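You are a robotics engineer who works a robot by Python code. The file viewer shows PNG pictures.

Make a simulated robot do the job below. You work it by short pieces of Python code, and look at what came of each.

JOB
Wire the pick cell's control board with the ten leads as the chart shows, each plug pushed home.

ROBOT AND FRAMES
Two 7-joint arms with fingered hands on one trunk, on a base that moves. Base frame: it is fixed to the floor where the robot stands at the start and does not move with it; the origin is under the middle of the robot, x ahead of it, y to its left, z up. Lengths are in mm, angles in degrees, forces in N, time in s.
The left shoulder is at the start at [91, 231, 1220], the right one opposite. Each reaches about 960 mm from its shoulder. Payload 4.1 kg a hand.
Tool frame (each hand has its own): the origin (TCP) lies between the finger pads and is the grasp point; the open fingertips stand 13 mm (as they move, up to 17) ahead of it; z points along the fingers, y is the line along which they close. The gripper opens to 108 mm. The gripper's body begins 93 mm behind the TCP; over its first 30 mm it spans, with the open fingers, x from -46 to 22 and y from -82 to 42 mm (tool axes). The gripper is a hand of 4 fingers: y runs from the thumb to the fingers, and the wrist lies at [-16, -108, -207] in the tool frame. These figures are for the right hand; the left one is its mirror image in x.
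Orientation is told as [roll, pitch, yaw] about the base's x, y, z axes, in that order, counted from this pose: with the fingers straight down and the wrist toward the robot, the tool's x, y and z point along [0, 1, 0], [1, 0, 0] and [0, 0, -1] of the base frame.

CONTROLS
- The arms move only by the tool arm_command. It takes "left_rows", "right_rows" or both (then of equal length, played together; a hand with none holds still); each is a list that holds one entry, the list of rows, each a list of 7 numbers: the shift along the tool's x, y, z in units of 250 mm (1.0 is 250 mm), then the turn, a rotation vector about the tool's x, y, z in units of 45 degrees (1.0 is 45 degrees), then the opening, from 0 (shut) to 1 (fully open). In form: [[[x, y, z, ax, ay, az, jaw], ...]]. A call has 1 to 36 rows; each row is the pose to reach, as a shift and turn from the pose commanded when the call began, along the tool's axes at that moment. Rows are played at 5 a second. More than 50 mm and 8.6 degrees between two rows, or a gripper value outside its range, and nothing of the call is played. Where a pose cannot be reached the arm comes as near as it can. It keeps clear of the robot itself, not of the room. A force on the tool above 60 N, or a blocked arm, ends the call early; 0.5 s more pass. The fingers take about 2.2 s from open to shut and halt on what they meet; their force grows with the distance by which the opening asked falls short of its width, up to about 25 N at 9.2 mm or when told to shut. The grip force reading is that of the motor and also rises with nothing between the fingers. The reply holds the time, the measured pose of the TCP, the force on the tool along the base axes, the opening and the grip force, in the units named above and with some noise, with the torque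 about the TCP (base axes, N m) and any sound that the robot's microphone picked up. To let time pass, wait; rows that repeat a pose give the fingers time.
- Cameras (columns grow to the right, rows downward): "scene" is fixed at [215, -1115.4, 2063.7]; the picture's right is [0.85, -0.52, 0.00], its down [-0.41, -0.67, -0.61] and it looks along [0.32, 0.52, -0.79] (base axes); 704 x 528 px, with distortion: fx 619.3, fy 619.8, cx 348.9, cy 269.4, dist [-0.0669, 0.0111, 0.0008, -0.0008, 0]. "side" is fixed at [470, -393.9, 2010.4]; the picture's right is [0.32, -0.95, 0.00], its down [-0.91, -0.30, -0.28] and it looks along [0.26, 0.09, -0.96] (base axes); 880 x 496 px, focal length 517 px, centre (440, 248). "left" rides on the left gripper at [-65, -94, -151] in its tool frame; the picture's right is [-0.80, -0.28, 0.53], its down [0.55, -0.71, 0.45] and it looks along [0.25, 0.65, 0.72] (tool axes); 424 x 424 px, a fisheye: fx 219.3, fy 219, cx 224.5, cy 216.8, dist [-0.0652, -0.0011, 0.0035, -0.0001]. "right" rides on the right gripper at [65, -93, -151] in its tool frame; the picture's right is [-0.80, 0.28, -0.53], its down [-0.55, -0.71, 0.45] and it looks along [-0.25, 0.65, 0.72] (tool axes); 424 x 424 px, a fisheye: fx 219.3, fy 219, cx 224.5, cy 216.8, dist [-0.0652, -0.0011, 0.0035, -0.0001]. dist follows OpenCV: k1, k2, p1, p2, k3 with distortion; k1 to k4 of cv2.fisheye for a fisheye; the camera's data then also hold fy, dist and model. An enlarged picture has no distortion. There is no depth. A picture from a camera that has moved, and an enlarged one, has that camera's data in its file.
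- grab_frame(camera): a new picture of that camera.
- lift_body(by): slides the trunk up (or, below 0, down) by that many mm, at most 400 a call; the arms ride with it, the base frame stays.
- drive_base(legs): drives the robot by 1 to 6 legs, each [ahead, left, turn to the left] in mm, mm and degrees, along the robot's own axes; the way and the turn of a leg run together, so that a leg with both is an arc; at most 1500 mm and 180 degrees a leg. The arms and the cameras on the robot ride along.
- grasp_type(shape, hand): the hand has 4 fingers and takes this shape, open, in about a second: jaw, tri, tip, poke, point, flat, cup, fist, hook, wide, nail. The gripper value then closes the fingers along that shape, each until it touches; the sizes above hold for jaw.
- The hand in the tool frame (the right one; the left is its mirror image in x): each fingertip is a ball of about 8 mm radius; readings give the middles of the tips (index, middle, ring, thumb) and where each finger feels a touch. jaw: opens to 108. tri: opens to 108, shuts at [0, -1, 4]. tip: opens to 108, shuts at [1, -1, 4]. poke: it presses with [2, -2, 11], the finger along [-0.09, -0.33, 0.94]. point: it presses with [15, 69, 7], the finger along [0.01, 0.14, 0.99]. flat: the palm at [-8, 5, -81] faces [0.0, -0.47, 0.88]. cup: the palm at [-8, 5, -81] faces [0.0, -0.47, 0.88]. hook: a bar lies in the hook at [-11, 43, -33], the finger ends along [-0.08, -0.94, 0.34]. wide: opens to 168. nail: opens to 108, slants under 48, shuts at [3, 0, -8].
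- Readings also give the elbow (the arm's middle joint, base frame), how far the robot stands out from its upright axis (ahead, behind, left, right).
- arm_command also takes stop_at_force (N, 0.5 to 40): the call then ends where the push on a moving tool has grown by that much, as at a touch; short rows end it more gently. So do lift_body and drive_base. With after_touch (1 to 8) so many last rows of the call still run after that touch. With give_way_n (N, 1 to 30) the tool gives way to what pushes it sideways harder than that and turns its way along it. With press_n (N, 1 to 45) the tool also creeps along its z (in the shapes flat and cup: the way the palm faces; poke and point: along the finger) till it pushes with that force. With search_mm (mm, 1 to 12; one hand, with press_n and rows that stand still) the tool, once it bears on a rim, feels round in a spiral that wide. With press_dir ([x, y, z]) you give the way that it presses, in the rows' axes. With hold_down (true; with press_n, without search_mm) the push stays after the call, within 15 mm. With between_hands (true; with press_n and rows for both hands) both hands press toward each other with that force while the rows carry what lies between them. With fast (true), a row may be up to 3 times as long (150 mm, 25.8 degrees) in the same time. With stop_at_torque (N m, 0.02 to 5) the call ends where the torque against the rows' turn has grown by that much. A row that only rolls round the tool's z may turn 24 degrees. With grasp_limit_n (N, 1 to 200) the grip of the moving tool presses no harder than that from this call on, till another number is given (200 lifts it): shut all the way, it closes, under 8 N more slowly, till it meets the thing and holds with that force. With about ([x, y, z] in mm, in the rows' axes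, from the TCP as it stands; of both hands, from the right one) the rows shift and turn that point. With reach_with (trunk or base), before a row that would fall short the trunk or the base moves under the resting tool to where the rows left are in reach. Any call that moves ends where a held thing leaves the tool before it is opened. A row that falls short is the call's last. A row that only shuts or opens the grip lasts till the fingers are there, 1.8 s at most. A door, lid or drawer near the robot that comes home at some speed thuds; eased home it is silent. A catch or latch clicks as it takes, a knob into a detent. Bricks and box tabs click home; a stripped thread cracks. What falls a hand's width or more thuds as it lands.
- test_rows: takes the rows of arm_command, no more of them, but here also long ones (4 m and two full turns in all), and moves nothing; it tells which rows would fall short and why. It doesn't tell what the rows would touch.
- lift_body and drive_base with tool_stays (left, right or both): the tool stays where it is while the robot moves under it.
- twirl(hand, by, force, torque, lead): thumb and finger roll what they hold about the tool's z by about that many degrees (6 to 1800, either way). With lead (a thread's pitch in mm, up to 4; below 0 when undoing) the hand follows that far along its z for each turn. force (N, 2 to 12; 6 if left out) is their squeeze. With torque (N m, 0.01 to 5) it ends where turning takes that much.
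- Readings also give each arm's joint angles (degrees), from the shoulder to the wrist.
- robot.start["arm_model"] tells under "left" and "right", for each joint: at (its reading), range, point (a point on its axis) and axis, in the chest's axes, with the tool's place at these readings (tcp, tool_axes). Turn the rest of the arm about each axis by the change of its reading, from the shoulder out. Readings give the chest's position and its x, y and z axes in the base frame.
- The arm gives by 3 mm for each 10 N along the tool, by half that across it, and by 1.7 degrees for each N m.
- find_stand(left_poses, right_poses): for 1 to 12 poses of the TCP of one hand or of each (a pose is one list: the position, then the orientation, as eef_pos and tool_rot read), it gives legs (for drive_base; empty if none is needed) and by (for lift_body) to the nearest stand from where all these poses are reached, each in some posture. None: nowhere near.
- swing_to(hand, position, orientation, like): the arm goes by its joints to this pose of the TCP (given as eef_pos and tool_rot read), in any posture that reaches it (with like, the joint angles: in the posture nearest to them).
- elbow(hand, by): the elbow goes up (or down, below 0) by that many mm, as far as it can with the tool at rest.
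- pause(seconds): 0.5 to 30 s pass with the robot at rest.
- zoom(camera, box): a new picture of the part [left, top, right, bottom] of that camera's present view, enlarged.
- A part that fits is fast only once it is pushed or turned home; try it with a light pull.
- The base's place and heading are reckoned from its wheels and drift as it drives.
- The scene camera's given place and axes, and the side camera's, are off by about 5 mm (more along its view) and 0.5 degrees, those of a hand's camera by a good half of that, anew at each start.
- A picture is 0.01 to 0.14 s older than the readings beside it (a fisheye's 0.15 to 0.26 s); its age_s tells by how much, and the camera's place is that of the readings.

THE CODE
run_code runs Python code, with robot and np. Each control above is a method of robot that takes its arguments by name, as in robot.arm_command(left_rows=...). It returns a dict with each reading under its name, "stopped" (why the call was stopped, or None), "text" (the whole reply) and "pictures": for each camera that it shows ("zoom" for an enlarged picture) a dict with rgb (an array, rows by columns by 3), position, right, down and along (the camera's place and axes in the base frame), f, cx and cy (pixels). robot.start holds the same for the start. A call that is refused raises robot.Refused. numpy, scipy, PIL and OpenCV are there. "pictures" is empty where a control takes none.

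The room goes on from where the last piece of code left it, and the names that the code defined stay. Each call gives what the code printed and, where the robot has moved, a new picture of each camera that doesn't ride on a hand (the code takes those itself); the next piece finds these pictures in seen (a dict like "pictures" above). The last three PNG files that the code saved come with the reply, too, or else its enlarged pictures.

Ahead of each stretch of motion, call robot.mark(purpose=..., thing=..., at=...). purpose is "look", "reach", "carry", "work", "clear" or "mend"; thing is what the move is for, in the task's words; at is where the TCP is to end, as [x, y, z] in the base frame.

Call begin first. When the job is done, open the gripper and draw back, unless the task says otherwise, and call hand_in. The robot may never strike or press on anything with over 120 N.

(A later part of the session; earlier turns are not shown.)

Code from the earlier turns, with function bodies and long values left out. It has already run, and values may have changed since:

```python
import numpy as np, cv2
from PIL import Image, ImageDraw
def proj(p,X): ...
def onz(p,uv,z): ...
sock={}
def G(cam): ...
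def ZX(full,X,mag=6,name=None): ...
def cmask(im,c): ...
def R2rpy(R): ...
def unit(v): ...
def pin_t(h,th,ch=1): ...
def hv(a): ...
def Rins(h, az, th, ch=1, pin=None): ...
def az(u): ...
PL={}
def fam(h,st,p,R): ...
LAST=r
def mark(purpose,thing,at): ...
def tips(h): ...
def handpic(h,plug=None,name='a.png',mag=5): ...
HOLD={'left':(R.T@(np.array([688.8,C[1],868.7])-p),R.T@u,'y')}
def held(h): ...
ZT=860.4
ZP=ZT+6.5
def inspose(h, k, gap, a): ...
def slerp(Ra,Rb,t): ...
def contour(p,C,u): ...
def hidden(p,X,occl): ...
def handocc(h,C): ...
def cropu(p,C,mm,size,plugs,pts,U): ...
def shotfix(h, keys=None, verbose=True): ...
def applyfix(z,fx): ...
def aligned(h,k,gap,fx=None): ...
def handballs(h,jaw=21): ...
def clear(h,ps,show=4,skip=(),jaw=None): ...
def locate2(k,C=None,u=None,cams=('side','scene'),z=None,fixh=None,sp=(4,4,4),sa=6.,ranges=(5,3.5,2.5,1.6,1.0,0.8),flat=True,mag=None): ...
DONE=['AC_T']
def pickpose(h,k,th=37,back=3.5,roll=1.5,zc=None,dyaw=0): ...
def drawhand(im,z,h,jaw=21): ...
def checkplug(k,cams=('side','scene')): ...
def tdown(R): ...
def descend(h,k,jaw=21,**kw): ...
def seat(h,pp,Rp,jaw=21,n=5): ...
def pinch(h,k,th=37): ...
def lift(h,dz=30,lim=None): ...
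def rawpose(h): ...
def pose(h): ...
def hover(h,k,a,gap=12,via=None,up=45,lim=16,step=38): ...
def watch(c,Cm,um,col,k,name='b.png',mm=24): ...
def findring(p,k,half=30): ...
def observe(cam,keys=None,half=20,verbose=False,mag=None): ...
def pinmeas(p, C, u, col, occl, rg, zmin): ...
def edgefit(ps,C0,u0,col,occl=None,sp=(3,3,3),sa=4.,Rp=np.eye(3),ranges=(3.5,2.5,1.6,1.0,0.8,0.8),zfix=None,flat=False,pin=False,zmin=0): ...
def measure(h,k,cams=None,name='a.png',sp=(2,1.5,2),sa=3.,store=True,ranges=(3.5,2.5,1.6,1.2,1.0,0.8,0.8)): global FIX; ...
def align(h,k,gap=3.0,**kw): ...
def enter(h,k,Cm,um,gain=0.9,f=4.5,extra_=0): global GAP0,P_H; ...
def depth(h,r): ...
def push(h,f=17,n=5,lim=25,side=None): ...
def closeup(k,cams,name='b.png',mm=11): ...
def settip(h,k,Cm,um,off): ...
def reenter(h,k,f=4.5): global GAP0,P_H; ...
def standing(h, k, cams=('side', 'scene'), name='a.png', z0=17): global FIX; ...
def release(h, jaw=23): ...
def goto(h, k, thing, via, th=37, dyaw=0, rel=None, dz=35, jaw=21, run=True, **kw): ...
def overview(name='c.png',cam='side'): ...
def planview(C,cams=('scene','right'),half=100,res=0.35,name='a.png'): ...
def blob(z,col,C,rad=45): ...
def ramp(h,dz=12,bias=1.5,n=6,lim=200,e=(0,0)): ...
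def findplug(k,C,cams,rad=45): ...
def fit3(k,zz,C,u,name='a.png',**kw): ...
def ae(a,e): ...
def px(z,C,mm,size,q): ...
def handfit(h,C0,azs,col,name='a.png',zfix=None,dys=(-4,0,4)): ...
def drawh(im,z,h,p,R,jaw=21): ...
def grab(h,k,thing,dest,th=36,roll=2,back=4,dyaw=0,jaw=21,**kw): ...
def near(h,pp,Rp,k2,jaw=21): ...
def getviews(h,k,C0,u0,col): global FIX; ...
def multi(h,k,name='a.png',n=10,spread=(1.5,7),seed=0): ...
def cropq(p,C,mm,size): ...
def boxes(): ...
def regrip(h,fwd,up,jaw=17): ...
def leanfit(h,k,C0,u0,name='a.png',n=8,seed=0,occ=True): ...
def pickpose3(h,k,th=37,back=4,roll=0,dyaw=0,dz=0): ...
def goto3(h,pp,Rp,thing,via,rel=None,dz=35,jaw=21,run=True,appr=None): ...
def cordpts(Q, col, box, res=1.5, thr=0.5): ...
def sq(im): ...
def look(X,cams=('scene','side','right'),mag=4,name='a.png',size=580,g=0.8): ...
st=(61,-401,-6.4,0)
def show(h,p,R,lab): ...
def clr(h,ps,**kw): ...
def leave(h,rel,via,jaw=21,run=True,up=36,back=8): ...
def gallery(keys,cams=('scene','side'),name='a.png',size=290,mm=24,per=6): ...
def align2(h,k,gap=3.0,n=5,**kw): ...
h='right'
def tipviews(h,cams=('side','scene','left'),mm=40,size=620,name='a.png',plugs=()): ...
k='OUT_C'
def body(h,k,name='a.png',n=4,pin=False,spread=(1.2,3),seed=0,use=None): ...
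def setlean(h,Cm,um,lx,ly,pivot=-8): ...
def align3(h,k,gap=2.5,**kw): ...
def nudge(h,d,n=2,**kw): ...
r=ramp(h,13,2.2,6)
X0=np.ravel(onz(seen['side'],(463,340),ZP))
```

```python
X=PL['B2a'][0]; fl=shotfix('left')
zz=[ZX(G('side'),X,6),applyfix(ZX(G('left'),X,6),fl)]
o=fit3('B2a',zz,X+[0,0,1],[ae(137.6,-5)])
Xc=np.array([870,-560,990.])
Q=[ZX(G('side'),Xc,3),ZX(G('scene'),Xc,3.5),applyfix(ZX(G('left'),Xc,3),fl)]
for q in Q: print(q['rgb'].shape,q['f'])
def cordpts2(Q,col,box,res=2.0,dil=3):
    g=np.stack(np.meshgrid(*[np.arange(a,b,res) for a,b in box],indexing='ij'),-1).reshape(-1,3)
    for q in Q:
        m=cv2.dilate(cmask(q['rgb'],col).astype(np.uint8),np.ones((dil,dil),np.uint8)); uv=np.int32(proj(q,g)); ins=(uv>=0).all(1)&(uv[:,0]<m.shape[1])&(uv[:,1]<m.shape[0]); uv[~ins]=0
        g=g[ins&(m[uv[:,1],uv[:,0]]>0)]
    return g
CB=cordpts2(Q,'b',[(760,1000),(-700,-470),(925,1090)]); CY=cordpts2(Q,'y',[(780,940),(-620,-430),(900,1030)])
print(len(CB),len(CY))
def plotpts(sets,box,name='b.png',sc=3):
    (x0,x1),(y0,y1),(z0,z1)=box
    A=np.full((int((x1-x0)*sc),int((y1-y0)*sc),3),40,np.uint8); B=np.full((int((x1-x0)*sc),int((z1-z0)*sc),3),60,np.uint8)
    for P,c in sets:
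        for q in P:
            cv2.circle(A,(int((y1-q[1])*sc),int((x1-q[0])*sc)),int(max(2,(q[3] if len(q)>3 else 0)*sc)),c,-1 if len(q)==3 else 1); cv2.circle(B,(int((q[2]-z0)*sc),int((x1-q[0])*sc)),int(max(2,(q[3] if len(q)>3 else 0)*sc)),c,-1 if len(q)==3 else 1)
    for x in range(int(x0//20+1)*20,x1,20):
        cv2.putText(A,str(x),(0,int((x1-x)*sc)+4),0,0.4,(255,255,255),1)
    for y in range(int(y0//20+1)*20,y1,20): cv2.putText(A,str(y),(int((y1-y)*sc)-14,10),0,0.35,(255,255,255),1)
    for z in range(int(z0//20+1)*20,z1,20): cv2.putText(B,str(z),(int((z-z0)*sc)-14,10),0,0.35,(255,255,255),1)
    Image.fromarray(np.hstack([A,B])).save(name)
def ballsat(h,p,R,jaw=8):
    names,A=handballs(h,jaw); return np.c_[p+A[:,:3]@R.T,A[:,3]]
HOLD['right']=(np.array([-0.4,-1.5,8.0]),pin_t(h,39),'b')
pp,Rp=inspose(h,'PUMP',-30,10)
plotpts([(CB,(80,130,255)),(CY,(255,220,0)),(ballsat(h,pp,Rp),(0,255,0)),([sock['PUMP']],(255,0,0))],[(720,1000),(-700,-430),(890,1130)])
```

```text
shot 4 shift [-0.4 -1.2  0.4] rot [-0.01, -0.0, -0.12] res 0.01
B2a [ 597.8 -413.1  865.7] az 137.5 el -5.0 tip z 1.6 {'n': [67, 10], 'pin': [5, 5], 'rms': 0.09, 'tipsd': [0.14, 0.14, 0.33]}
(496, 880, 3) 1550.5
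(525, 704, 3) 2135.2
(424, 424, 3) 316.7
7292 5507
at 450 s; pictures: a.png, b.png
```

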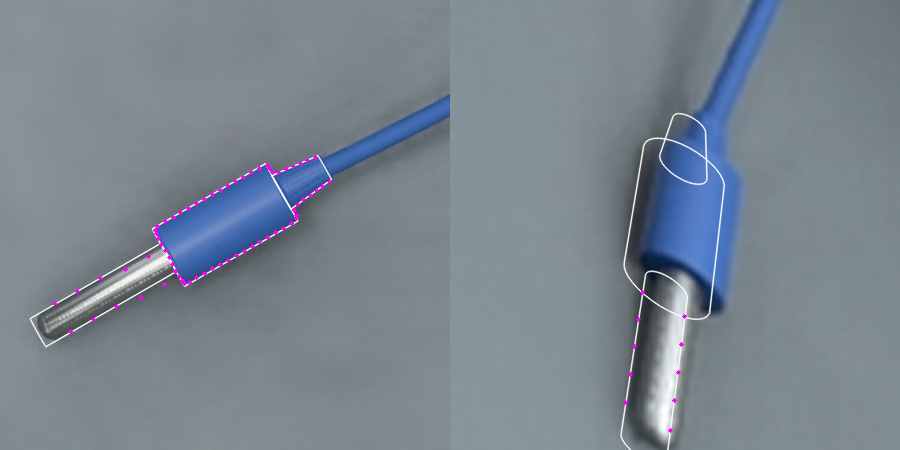

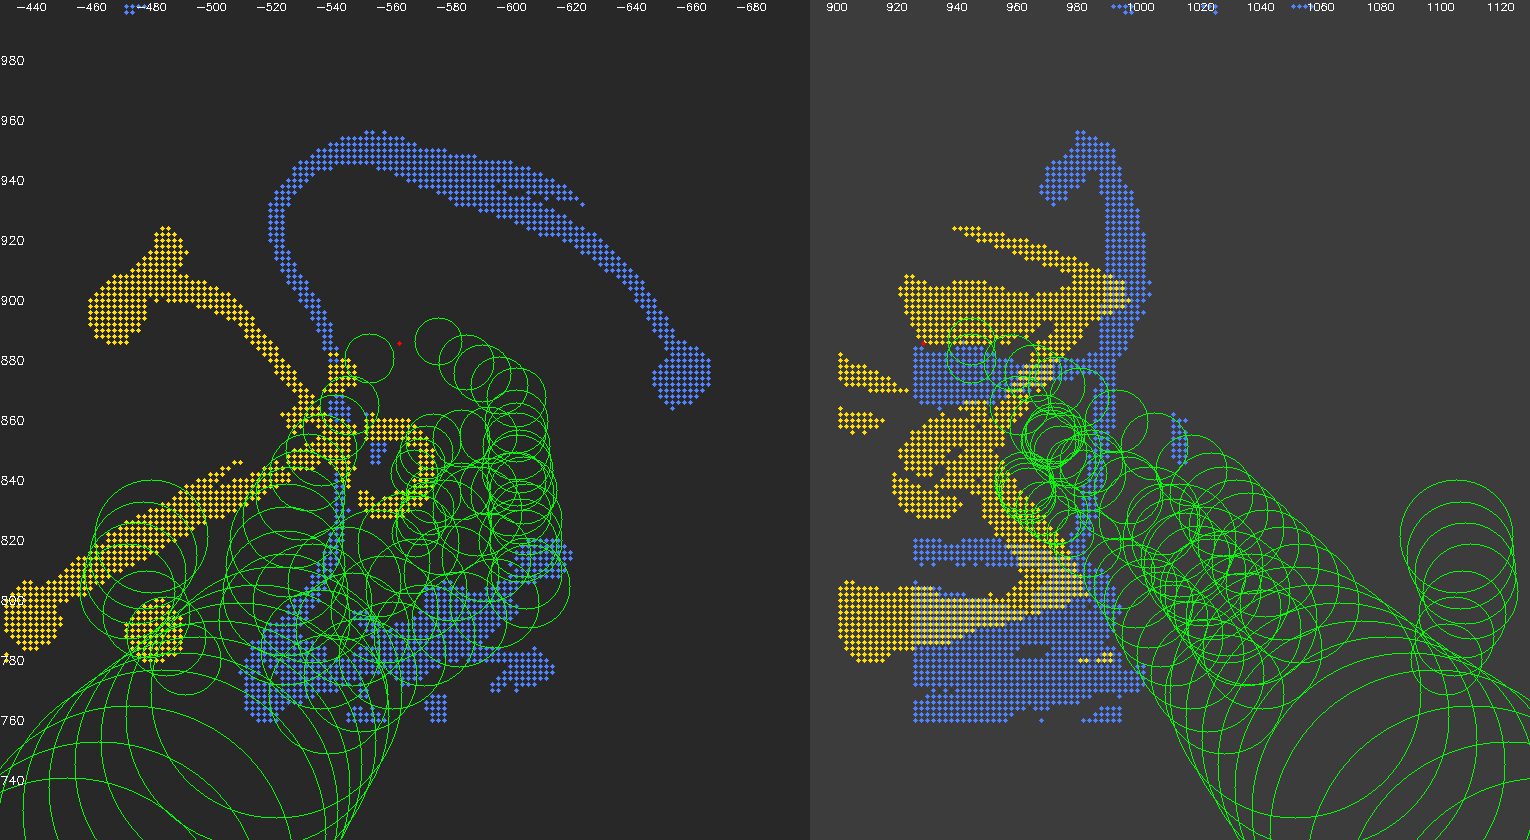

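```python
k='B2a'; PL[k]=(np.array([597.6,-413.2,867.8]),hv(137.5))
for th in(42,46,50):
  for dy in(-18,-12,-6):
    pp,Rp=pickpose(h,k,th=th,roll=2,back=4,dyaw=dy); f=fam(h,st,pp,Rp)
    print(th,dy,clr(h,(pp,Rp,21),show=6),round(f[0]),np.round(f[1]).astype(int).tolist() if f[1] is not None else None)
for th in(42,46,50):
    HOLD['right']=(np.array([-0.4,-1.5,8.0]),pin_t(h,th),'b')
    for a_ in(10,35,55):
        pp,Rp=inspose(h,'PUMP',-30,a_); B=ballsat(h,pp,Rp); 
        dB=(np.linalg.norm(B[:,None,:3]-CB[None,CB[:,2]>975][:,::3],axis=2)-B[:,3:]).min()
        print(th,a_,clr(h,(pp,Rp,20),show=5),round(fam(h,st,pp,Rp)[0]),'blue cords',round(dB))
```

```text
42 -18 clear: cam/AC -6@0, cam/plugOUT_A -2@0, cam/sleeveOUT_A 1@0, index/table 8@0, thumb/table 13@0 4 [80, 12, -106, 33, -31, 111, -22]
42 -12 clear: cam/AC -6@0, index/table 8@0, cam/plugOUT_A 10@0, cam/sleeveOUT_A 13@0, thumb/table 13@0, wrist/sleeveIN_A 22@0 -9 None
42 -6 clear: cam/AC -6@0, cam/plugIN_A 6@0, cam/sleeveIN_A 8@0, index/table 8@0, thumb/table 13@0, wrist/sleeveIN_A 17@0 -9 None
46 -18 clear: cam/plugOUT_A 4@0, cam/AC 5@0, cam/sleeveOUT_A 7@0, index/table 9@0, thumb/table 14@0 6 [81, 13, -105, 36, -34, 109, -19]
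46 -12 clear: cam/AC 5@0, index/table 9@0, cam/plugOUT_A 14@0, thumb/table 14@0, cam/sleeveOUT_A 18@0, cam/plugIN_A 24@0 1 [82, 9, -109, 29, -34, 114, -26]
46 -6 clear: cam/sleeveIN_A 5@0, cam/AC 5@0, cam/plugIN_A 5@0, index/table 9@0, thumb/table 14@0 -9 None
50 -18 clear: index/table 10@0, cam/plugOUT_A 11@0, cam/sleeveOUT_A 13@0, thumb/table 15@0, cam/AC 16@0 8 [82, 14, -105, 38, -36, 107, -15]
50 -12 clear: index/table 10@0, thumb/table 15@0, cam/AC 16@0, cam/plugOUT_A 20@0, cam/sleeveOUT_A 23@0, cam/sleeveIN_A 23@0 3 [83, 10, -108, 33, -37, 112, -22]
50 -6 clear: cam/sleeveIN_A 6@0, cam/plugIN_A 7@0, index/table 10@0, thumb/table 15@0, cam/AC 16@0 -9 None
42 10 clear: ttip/mPUMP 7@0, itip/mPUMP 8@0, index/mPUMP 19@0, thumb/mPUMP 21@0, ring/mPUMP 22@0 40 blue cords -10
42 35 clear: ttip/mPUMP 7@0, itip/mPUMP 8@0, index/mPUMP 19@0, ring/mVALVE 21@0, thumb/mPUMP 21@0 32 blue cords -2
42 55 clear: ttip/mPUMP 7@0, itip/mPUMP 8@0, ring/sleeveVALVE 9@0, ring/plugVALVE 13@0, palm/sleeveVALVE 19@0 38 blue cords 3
46 10 clear: ttip/mPUMP 7@0, itip/mPUMP 8@0, index/mPUMP 18@0, ring/mPUMP 19@0, thumb/mPUMP 20@0 38 blue cords -9
46 35 clear: ttip/mPUMP 7@0, itip/mPUMP 8@0, ring/mVALVE 17@0, index/mPUMP 18@0, ring/mPUMP 19@0 26 blue cords -1
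46 55 clear: ring/sleeveVALVE 4@0, ttip/mPUMP 7@0, itip/mPUMP 8@0, ring/plugVALVE 9@0, palm/sleeveVALVE 14@0 33 blue cords -3
50 10 clear: ttip/mPUMP 7@0, itip/mPUMP 8@0, ring/mPUMP 16@0, index/mPUMP 18@0, ring/mVALVE 18@0 36 blue cords -12
50 35 clear: ttip/mPUMP 7@0, itip/mPUMP 8@0, ring/mVALVE 13@0, ring/mPUMP 15@0, index/mPUMP 18@0 20 blue cords -3
50 55 clear: ring/sleeveVALVE 1@0, ring/plugVALVE 5@0, ttip/mPUMP 7@0, itip/mPUMP 8@0, palm/sleeveVALVE 10@0 28 blue cords -9
at 450 s; pictures: none, as the robot has not moved
```

```python
p,R=pose('right'); Rw=Rins('right',50,48); pw=np.array([630,-880,1000.])
leave('right','blue plug in OUT C',[(np.array([720,-680,1005.]),slerp(R,Rw,0.35),21),(pw,Rw,21)],run=False)
print(fam('right',st,pw,Rw))
for dy in(-6,0,6):
    pp,Rp=pickpose('left',k,th=38,roll=2,back=4,dyaw=dy); f=fam('left',st,pp,Rp); print(dy,clr('left',(pp,Rp,21),show=6),round(f[0]),np.round(f[1]).astype(int).tolist())
HOLD['left']=(np.array([0.8,-2,8.0]),pin_t('left',38),'b')
for a_ in(-25,-40,-55,-70):
    pp,Rp=inspose('left','PUMP',-30,a_); B=ballsat('left',pp,Rp)
    dB=(np.linalg.norm(B[:,None,:3]-CB[None,CB[:,2]>975][:,::3],axis=2)-B[:,3:]).min(); dY=(np.linalg.norm(B[:,None,:3]-CY[None,::3],axis=2)-B[:,3:]).min()
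    print(a_,clr('left',(pp,Rp,20),show=5),round(fam('left',st,pp,Rp)[0]),'cords',round(dB),round(dY))
pp,Rp=inspose('left','PUMP',-30,-28)
plotpts([(CB,(80,130,255)),(CY,(255,220,0)),(ballsat('left',pp,Rp),(0,255,0)),([sock['PUMP']],(255,0,0))],[(720,1000),(-700,-430),(890,1130)])
```

```text
11 rows clear: 
test: every row is in reach
right fingertips at the last pose, as now bent (base frame): [[644.0, -882.0, 989.0], [599.0, -919.0, 1028.0], [586.0, -930.0, 1019.0], [629.0, -871.0, 990.0]]
(np.float64(40.23691117320419), array([  63.7,   98.5,  -82.9,  103.8, -111.8,   10.6,  -84.9]), array([ 166.3, -600.7,   90. ]))
-6 clear: index/table 7@0, thumb/table 12@0 4 [97, -1, -122, 47, -81, 111, -93]
0 clear: index/table 7@0, thumb/table 12@0 2 [95, -1, -122, 43, -78, 113, -92]
Traceback (most recent call last):
  File "code240", line 5, in <module>
    pp,Rp=pickpose('left',k,th=38,roll=2,back=4,dyaw=dy); f=fam('left',st,pp,Rp); print(dy,clr('left',(pp,Rp,21),show=6),round(f[0]),np.round(f[1]).astype(int).tolist())
                                                                                                                                     ~~~~~~~~^^^^^^
TypeError: loop of ufunc does not support argument 0 of type NoneType which has no callable rint method
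at 450 s; pictures: scene, side
```

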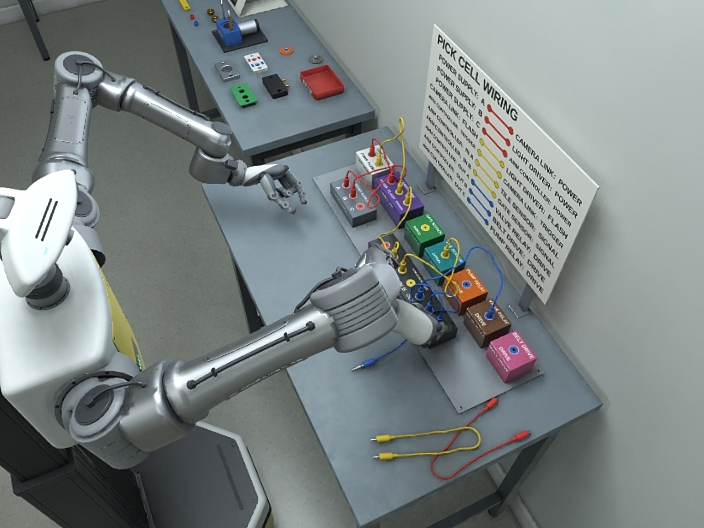

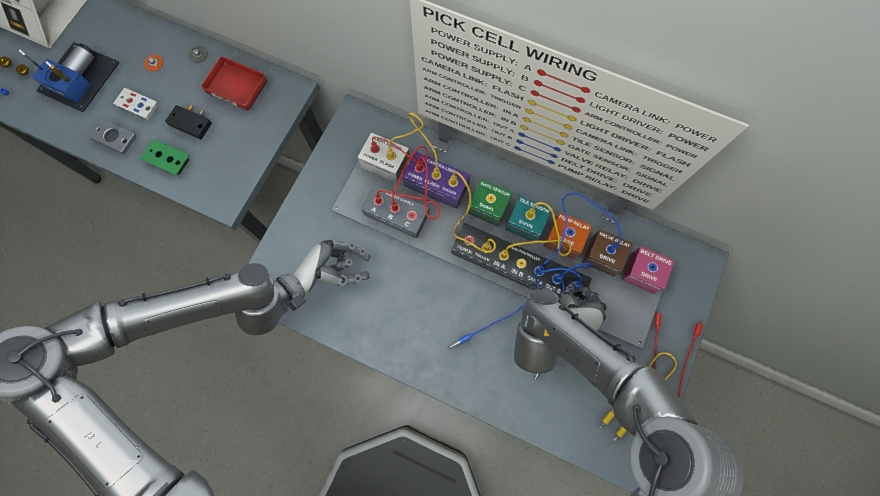

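```python
for th in(40,45,50):
  for dy in(-18,-12,-6):
    pp,Rp=pickpose('left',k,th=th,roll=2,back=4,dyaw=dy); f=fam('left',st,pp,Rp); print(th,dy,clr('left',(pp,Rp,21),show=6),round(f[0]),np.round(f[1]).astype(int).tolist() if f[1] is not None else None)
HOLD['left']=(np.array([0.8,-2,8.0]),pin_t('left',43),'b')
for a_ in(-25,-40,-55,-70):
    pp,Rp=inspose('left','PUMP',-30,a_); B=ballsat('left',pp,Rp)
    dB=(np.linalg.norm(B[:,None,:3]-CB[None,CB[:,2]>975][:,::3],axis=2)-B[:,3:]).min(); dY=(np.linalg.norm(B[:,None,:3]-CY[None,::3],axis=2)-B[:,3:]).min()
    print(a_,clr('left',(pp,Rp,20),show=5),round(fam('left',st,pp,Rp)[0]),'cords',round(dB),round(dY))
pp,Rp=inspose('left','PUMP',-30,-25)
plotpts([(CB,(80,130,255)),(CY,(255,220,0)),(ballsat('left',pp,Rp),(0,255,0)),([sock['PUMP']],(255,0,0))],[(720,1000),(-700,-430),(890,1130)])
for th,dy in((50,-18),(50,-25),(46,-25),(54,-20)):
    pp,Rp=pickpose('right',k,th=th,roll=2,back=4,dyaw=dy); f=fam('right',st,pp,Rp); print('R',th,dy,clr('right',(pp,Rp,21),show=6),round(f[0]),np.round(f[1]).astype(int).tolist() if f[1] is not None else None)
```

```text
40 -18 clear: index/table 8@0, thumb/table 13@0 11 [101, 1, -121, 59, -86, 104, -91]
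40 -12 clear: index/table 8@0, thumb/table 13@0 9 [99, 1, -122, 54, -83, 106, -91]
40 -6 clear: index/table 8@0, thumb/table 13@0 6 [98, 0, -122, 50, -80, 109, -90]
45 -18 clear: index/table 9@0, thumb/table 14@0 14 [102, 4, -120, 64, -86, 101, -86]
45 -12 clear: index/table 9@0, thumb/table 14@0 12 [101, 3, -120, 60, -83, 103, -85]
45 -6 clear: index/table 9@0, thumb/table 14@0 10 [99, 3, -121, 56, -80, 105, -84]
50 -18 clear: index/table 10@0, thumb/table 15@0 17 [103, 6, -119, 69, -87, 98, -81]
50 -12 clear: index/table 10@0, thumb/table 15@0 15 [102, 6, -119, 65, -84, 100, -80]
50 -6 clear: index/table 10@0, thumb/table 15@0 13 [101, 6, -119, 61, -81, 102, -79]
-25 clear: ttip/mPUMP 8@0, itip/mPUMP 8@0, index/mPUMP 19@0, thumb/mPUMP 21@0, ring/mPUMP 22@0 26 cords -5 -8
-40 clear: ttip/mPUMP 8@0, itip/mPUMP 8@0, index/mPUMP 19@0, ring/mTILE 20@0, thumb/mPUMP 21@0 35 cords 1 -8
-55 clear: ttip/mPUMP 8@0, itip/mPUMP 8@0, ring/plugTILE 18@0, ring/sleeveTILE 18@0, index/mPUMP 19@0 37 cords -6 -9
-70 clear: ring/sleeveTILE 6@0, ttip/mPUMP 8@0, itip/mPUMP 8@0, ring/plugTILE 12@0, palm/sleeveTILE 16@0 40 cords -7 -10
R 50 -18 clear: index/table 10@0, cam/plugOUT_A 11@0, cam/sleeveOUT_A 13@0, thumb/table 15@0, cam/AC 16@0 8 [82, 14, -105, 38, -36, 107, -15]
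R 50 -25 clear: index/table 10@0, cam/sleeveOUT_A 12@0, cam/plugOUT_A 14@0, thumb/table 15@0, cam/AC 16@0 13 [80, 18, -101, 44, -36, 102, -8]
R 46 -25 clear: cam/AC 5@0, cam/sleeveOUT_A 6@0, cam/plugOUT_A 8@0, index/table 9@0, thumb/table 14@0 12 [79, 18, -101, 42, -34, 103, -11]
R 54 -20 clear: index/table 11@0, thumb/table 16@0, cam/sleeveOUT_A 18@0, cam/plugOUT_A 19@0 11 [83, 15, -104, 41, -38, 104, -10]
at 450 s; pictures: b.png
```

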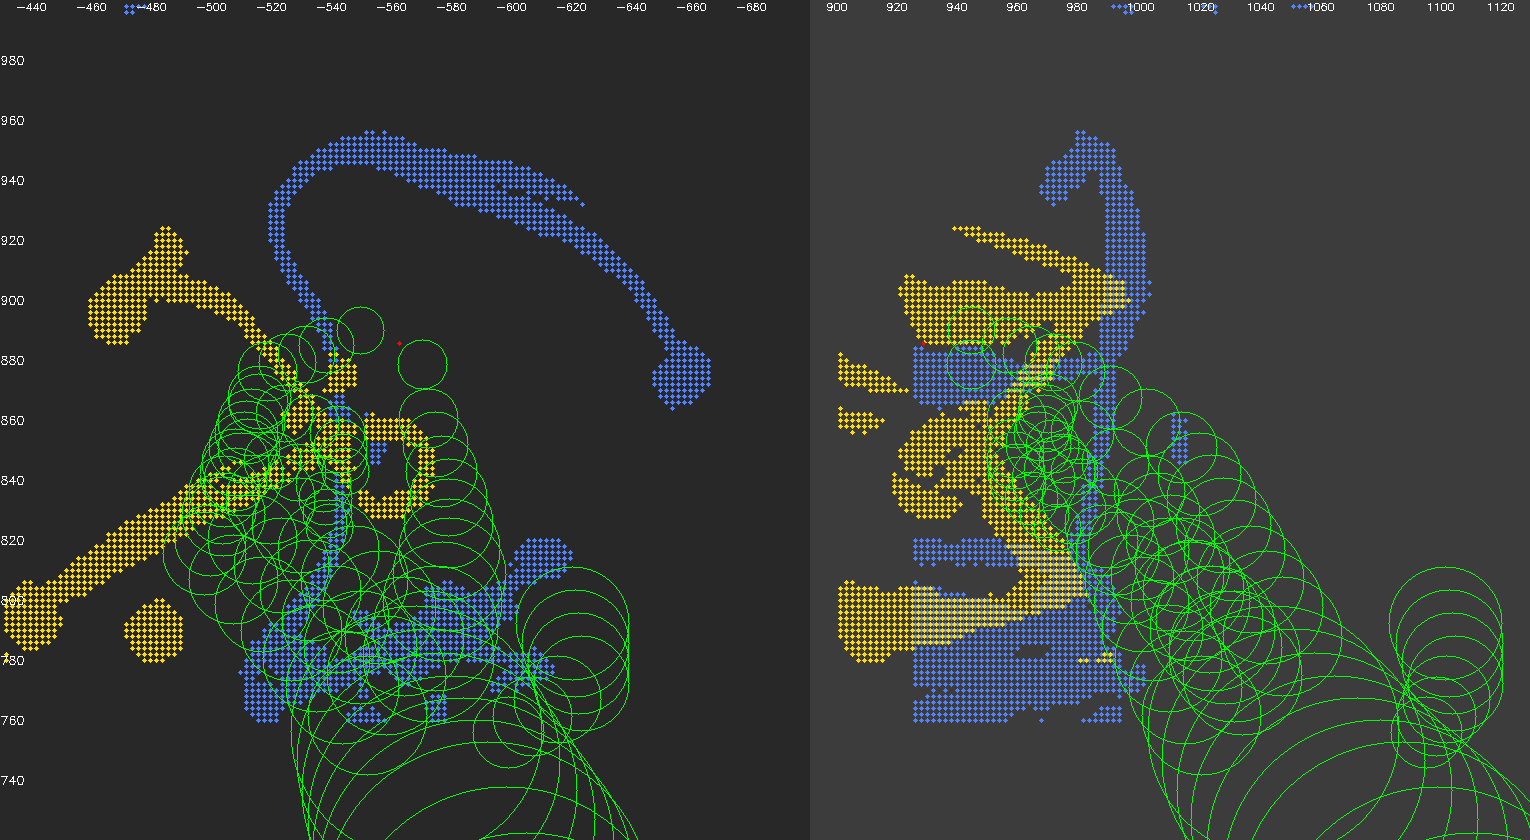

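```python
h='right'; k='B2a'
pp,Rp=pickpose(h,k,th=49,roll=2,back=4,dyaw=-18); B=ballsat(h,pp,Rp,24); names,_=handballs(h,24)
for nm,P in(('b',CB),('y',CY)):
    D=np.linalg.norm(B[:,None,:3]-P[None,::2],axis=2)-B[:,3:]; i,j=np.unravel_index(D.argmin(),D.shape); print(nm,round(D.min()),names[i],B[i],P[::2][j])
r=goto(h,k,'blue lead OUT C-PUMP, second plug',via=[(715,-560,1005,0.3),(625,-450,985,0.85)],th=49,roll=2,back=4,dyaw=-18,jaw=24,rel='blue plug in OUT C',run=False)
```

```text
b -6 cam [ 759.  -499.9  939.7   19. ] [ 764. -512.  937.]
y 8 wrist [ 751.8 -468.1 1027.    52.7] [ 780. -432.  988.]
pick clear: cam/plugOUT_A 9@0, index/table 10@0, cam/sleeveOUT_A 11@0, cam/AC 13@0
way clear: cam/sleeveOUT_A 24@15
test: every row is in reach
right fingertips at the last pose, as now bent (base frame): [[596.0, -421.0, 859.0], [626.0, -446.0, 916.0], [625.0, -437.0, 933.0], [613.0, -412.0, 859.0]]
at 450 s; pictures: scene, side
```

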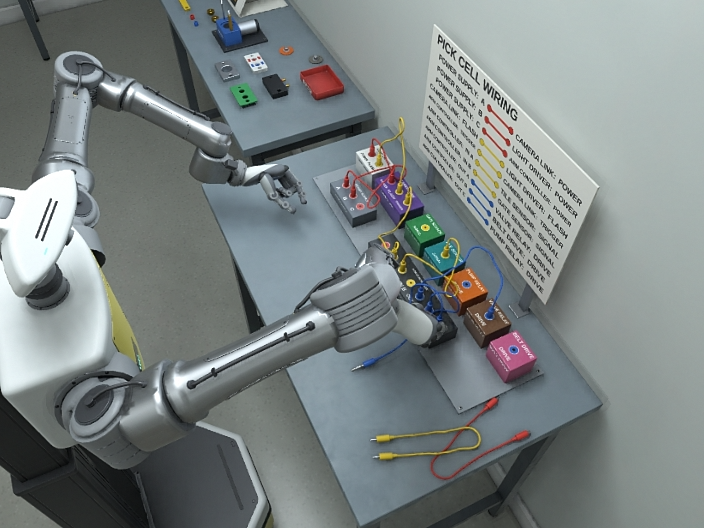

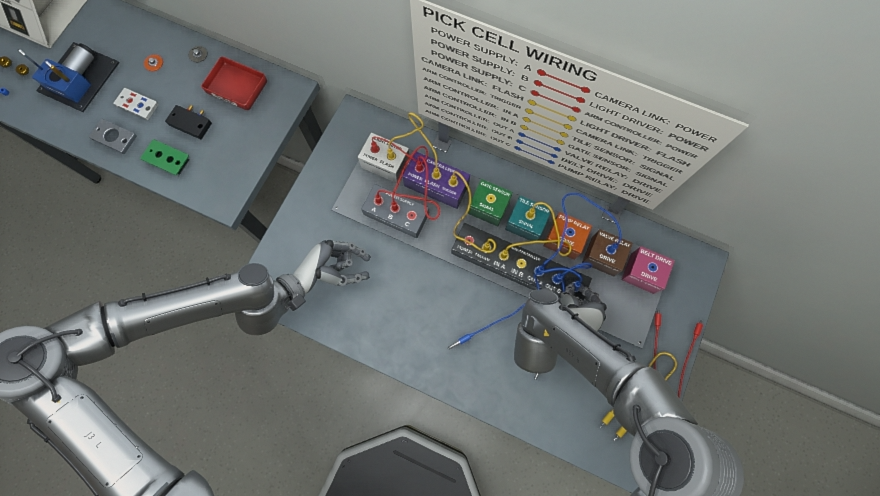

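```python
r=goto(h,k,'blue lead OUT C-PUMP, second plug',via=[(715,-560,1005,0.3),(625,-450,985,0.85)],th=50,roll=2,back=4,dyaw=-16,jaw=24,rel='blue plug in OUT C',run=True)
handpic(h,(PL[k][0],PL[k][1],'b'),mag=3.5)
tipviews(h,cams=('side','scene'),name='b.png',plugs=[(PL[k][0],PL[k][1],'b')],mm=50)
look([755,-495,945],cams=('scene','side','left'),mag=5,name='c.png')
```

```text
pick clear: index/table 10@0, cam/plugOUT_A 13@0, cam/sleeveOUT_A 15@0, thumb/table 15@0
way clear: 
test: every row is in reach
right fingertips at the last pose, as now bent (base frame): [[596.0, -421.0, 859.0], [626.0, -445.0, 917.0], [625.0, -435.0, 934.0], [612.0, -412.0, 859.0]]
right t 455.8 pos [600.7, -418.3, 908.3] rot [-40.0, -1.7, -148.2] F [0.9, 0.0, -0.9] T [-0.03, 0.04, 0.0] open 23.6 grip 0.0 q [86, 17, -106, 46, -34, 106, -14]
at 456 s; pictures: scene, side, a.png, b.png, c.png
```

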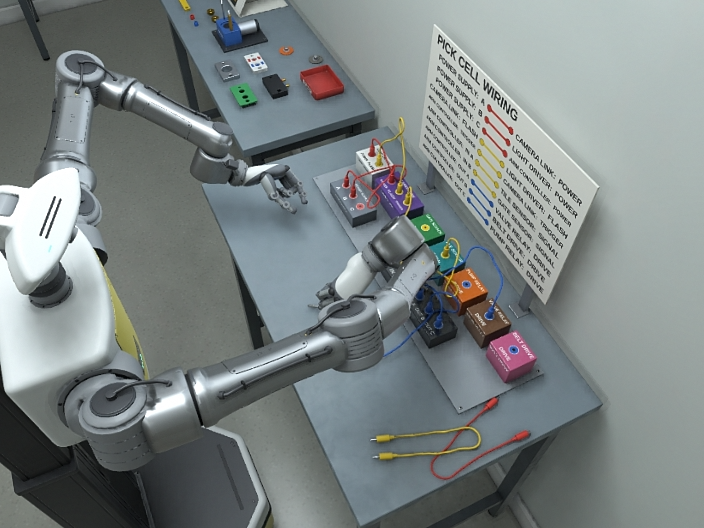

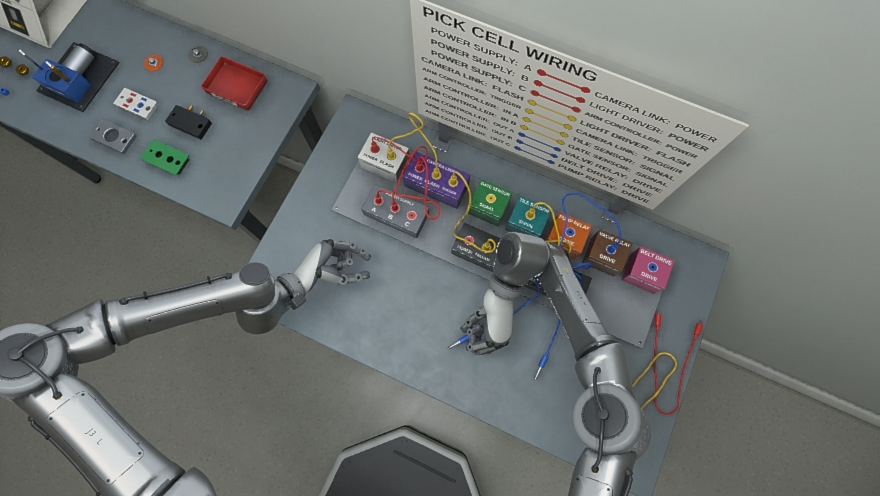

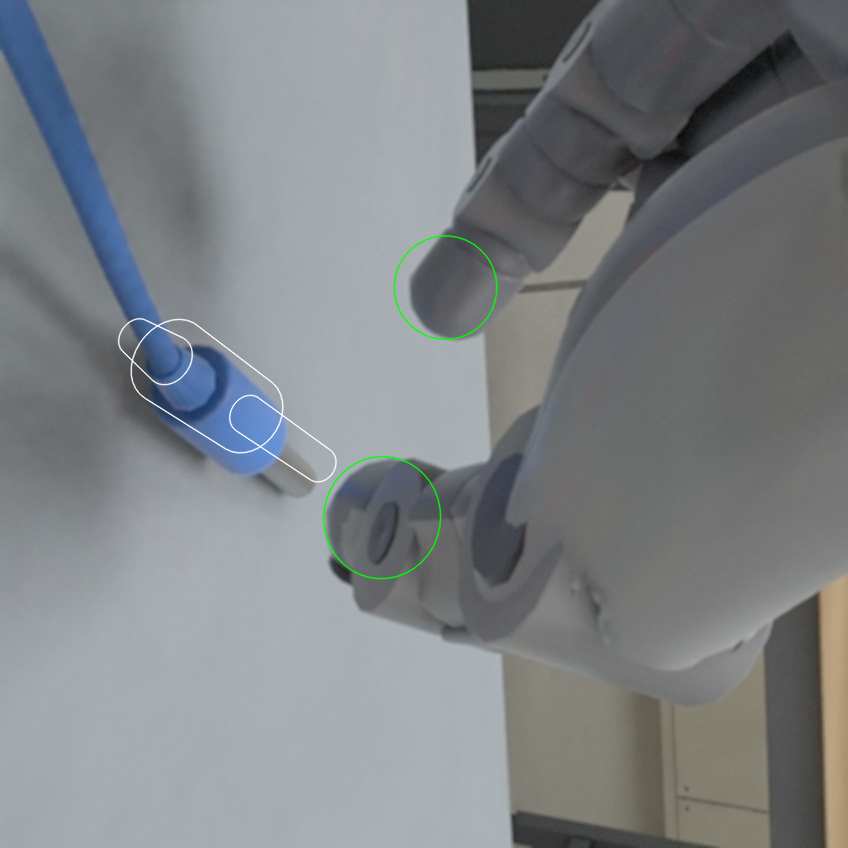

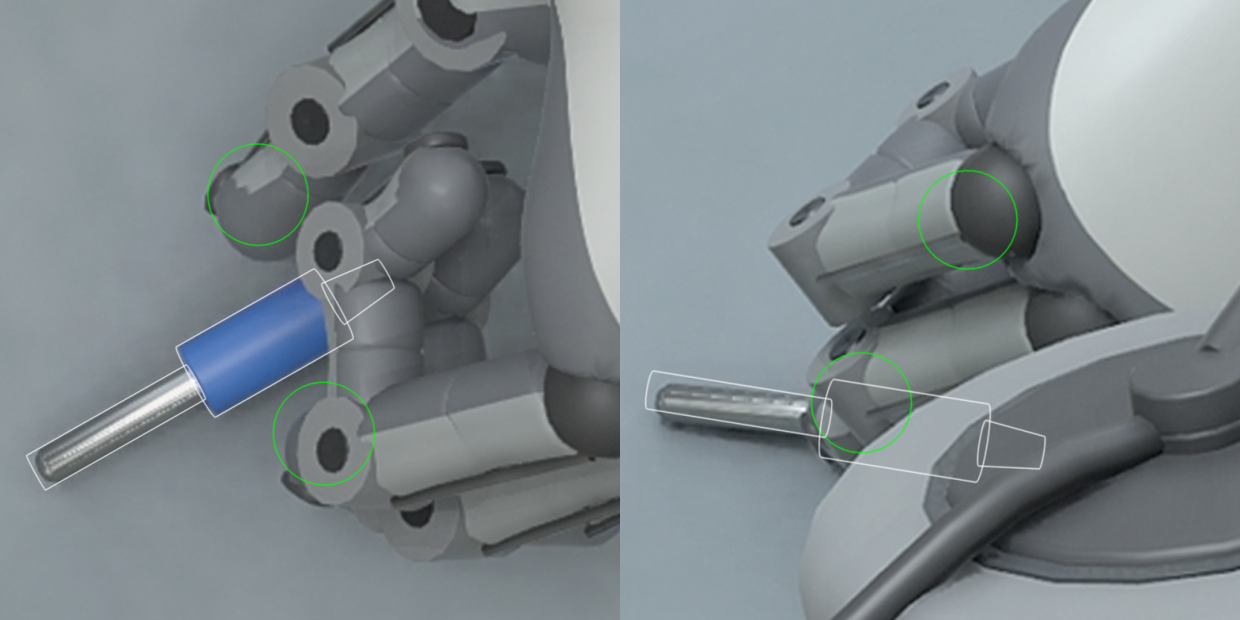

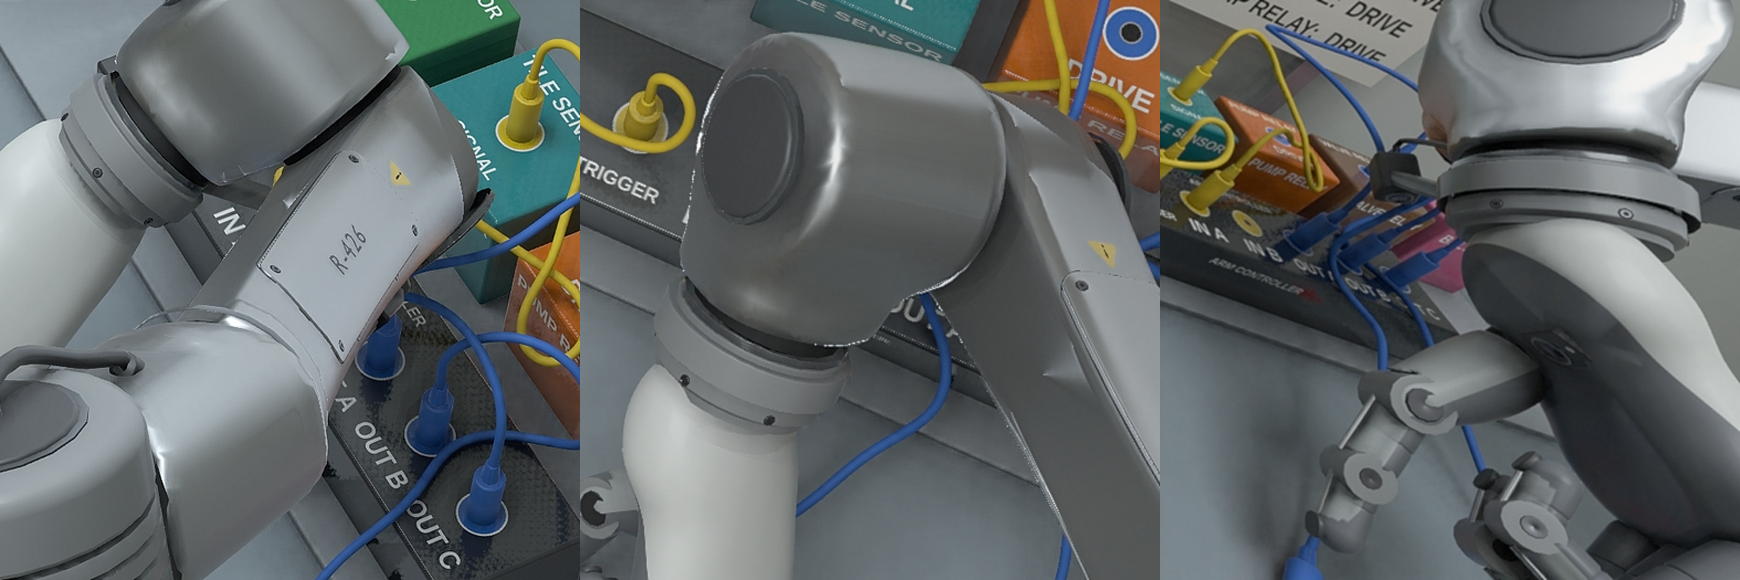

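```python
def grab2(h,k,thing,dest,th=36,roll=2,back=4,dyaw=0,jaw=21,zmax=10.6,lim=14):
    pp,Rp=descend(h,k,jaw=jaw,th=th,roll=roll,back=back,dyaw=dyaw); r=seat(h,pp,Rp,jaw=jaw); z=tips(h)[[0,3],2]-ZT
    if z.mean()>zmax: print('tips too high'); handpic(h,(PL[k][0],PL[k][1],k[0].lower())); return False
    PL[k]=(PL[k][0],hv(az(PL[k][1])+dyaw)); pinch(h,k); print(' tips z',tips(h)[[0,3],2]-ZT)
    mark('carry',thing,sock[dest]+[0,0,45]); lift(h,14,lim=lim); handpic(h,held(h)); return True
PL[k]=(PL[k][0]+[2.8,2.4,0],PL[k][1])
ok=grab2(h,k,'blue lead OUT C-PUMP, second plug','PUMP',th=50,roll=2,back=4,dyaw=-16,jaw=24); print(ok,HOLD['right'])
tipviews(h,cams=('side','scene'),name='b.png',plugs=[held(h)])
```

```text
right t 457.9 pos [606.8, -415.6, 873.6] rot [-40.2, -2.0, -148.7] F [-0.1, -0.7, -0.3] T [0.02, 0.01, -0.01] open 23.6 grip 0.1 q [84, 14, -107, 40, -34, 107, -17]  
 miss [1.8 1.4 0.9] touch None
right t 459.4 pos [605.3, -418.6, 872.7] rot [-40.2, -2.2, -148.8] F [0.9, -0.3, 4.7] T [0.07, -0.11, -0.03] open 21.2 grip 0.2 q [84, 14, -107, 40, -35, 107, -17]  
 tips z [10.1  9.6] touch [None, None, None, [3.1, -23.6, 14.6]] mean [0.04, -0.02, 3.45]
right t 460.7 pos [604.4, -417.1, 873.7] rot [-40.2, -2.2, -148.8] F [0.6, 0.8, 2.8] T [0.06, -0.05, -0.05] open 8.4 grip 6.1 q [84, 14, -107, 40, -35, 107, -16]  
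 touch [[0.6, 5.4, 5.9], None, None, [1.7, -10.0, 7.0]] tips [[0.6, 11.7, 3.9], [-0.3, -12.9, 2.5]]
 hold [-1.7 -2.3  9.3] [-0.764, 0.003, 0.645]
 tips z [10.5 11.2]
right t 461.9 pos [603.9, -418.2, 886.2] rot [-40.0, -2.3, -148.8] F [0.0, 0.4, -0.5] T [0.01, -0.01, -0.01] open 7.2 grip 7.2 q [85, 15, -106, 42, -34, 107, -15]  
 touch [[0.8, 6.1, 5.1], None, None, [2.2, -5.9, 3.8]] tips [[1.8, 12.7, 4.5], [-0.3, -12.9, 2.5]]
True (array([-1.7, -2.3,  9.3]), array([-0.8,  0. ,  0.6]), 'b')
at 462 s; pictures: scene, side, a.png, b.png
```

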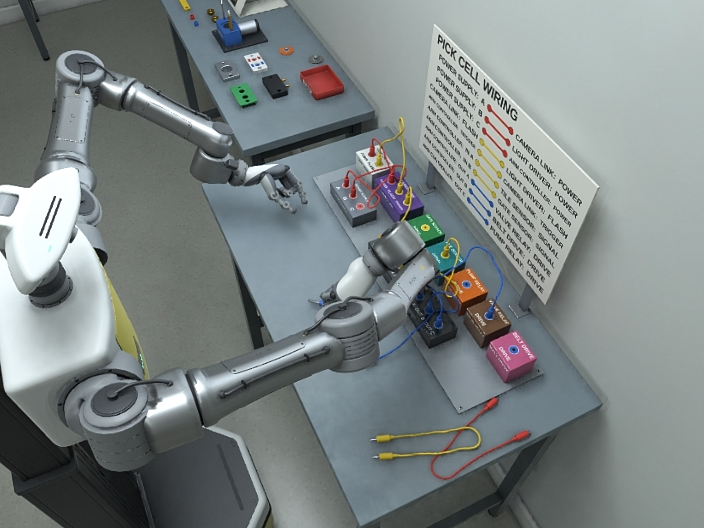

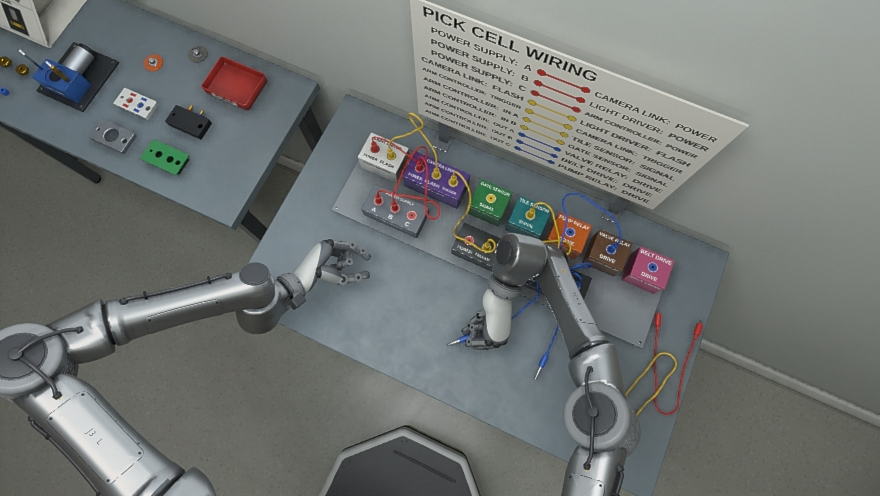

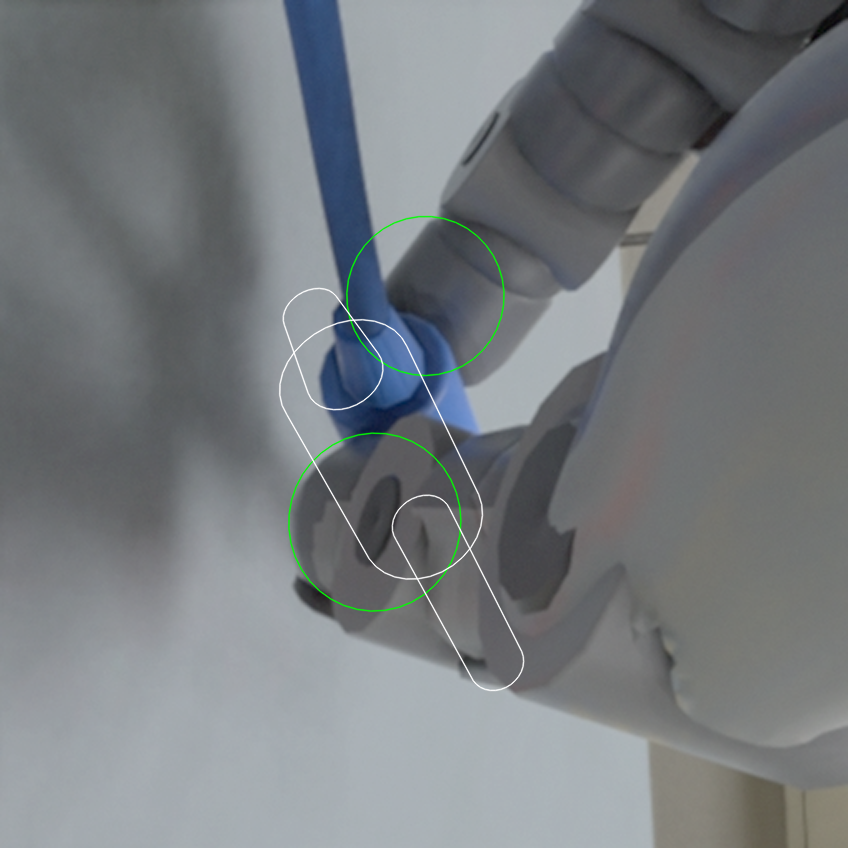

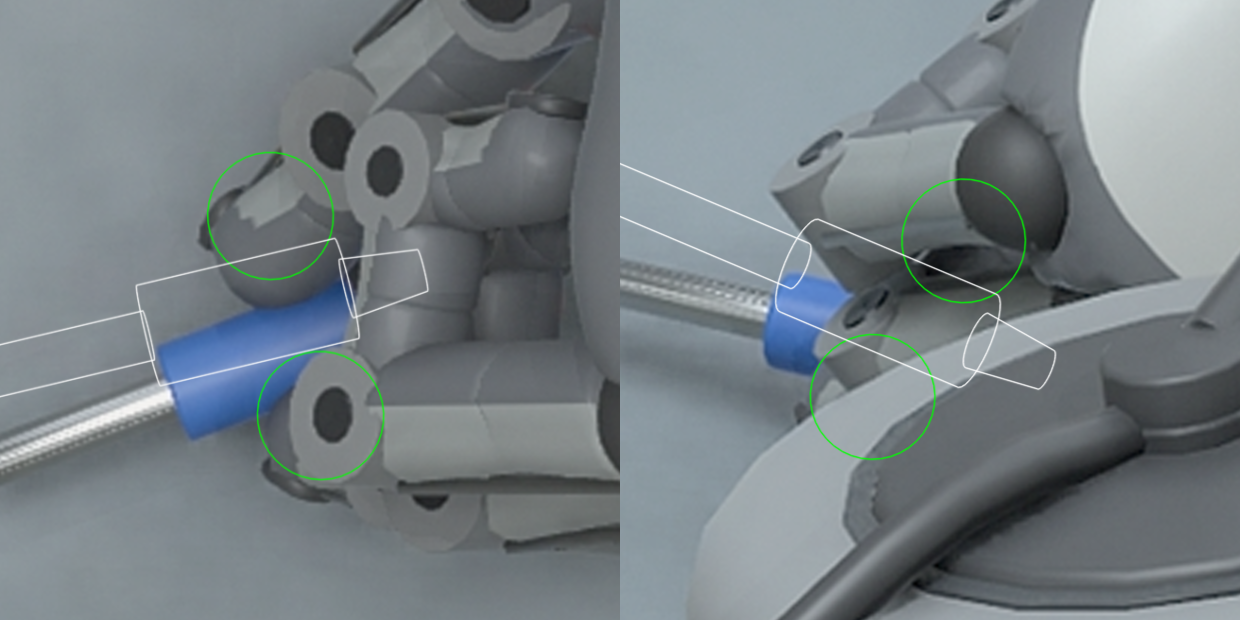

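```python
p,R=pose(h); ut=R.T@ae(127,-4); print(ut,np.degrees(np.arctan2(-ut[0],ut[2])))
HOLD[h]=(np.array([-2.0,-1.0,7.8]),unit(ut),'b'); k='PUMP'
ph,Rh=inspose(h,k,14,30); print(ph,R2rpy(Rh))
hover(h,k,30,gap=16,via=[(625,-440,960,0.2),(715,-490,1050,0.65),(820,-545,1070,0.95)],lim=16,up=62)
print(LAST['right_fingertips'])
Cm,um=body(h,k,n=6,spread=(1.2,4))
look(sock[k]+[-20,0,30],cams=('scene','side','left'),mag=4.5,name='c.png')
```

```text
[-0.7  0.1  0.7] 45.67820782098094
[ 882.5 -566.3  991.5] [ 45.7   5.5 -65.3]
clear: 
test: every row is in reach
right fingertips at the last pose, as now bent (base frame): [[891.0, -576.0, 989.0], [835.0, -590.0, 1031.0], [818.0, -594.0, 1023.0], [879.0, -554.0, 992.0]]
right t 466.6 pos [881.1, -567.8, 992.8] rot [45.9, 5.3, -65.3] F [0.7, -0.3, 0.4] T [0.0, -0.01, 0.02] open 7.3 grip 6.9 q [106, 33, -117, 73, -118, 49, -18]  
 touch [[1.4, 6.9, 4.7], None, None, [1.3, -6.2, 4.6]] None
[[1.8, 12.7, 4.5], [-8.1, -1.9, -64.6], [-26.6, -4.5, -71.4], [0.5, -12.0, 2.6]]
shift [-0.8 -1.2  1.5]
140 tool [-1.8 -0.6  6.4] tip [-0.8  0.6 17.8] lean [0.6 4.6] {'n': [26, 25, 13, 20], 'pin': [], 'rms': 0.1, 'tipsd': [1.08, 1.2, 0.19]}
138 tool [-1.8 -0.6  6.4] tip [-0.8  0.6 17.8] lean [0.6 4.6] {'n': [26, 24, 13, 20], 'pin': [], 'rms': 0.1, 'tipsd': [1.08, 1.2, 0.2]}
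138 tool [-1.8 -0.6  6.4] tip [-0.9  0.8 17.8] lean [0.5 4.8] {'n': [26, 26, 12, 20], 'pin': [], 'rms': 0.11, 'tipsd': [1.11, 1.22, 0.22]}
at 467 s; pictures: scene, side, a.png, c.png
```

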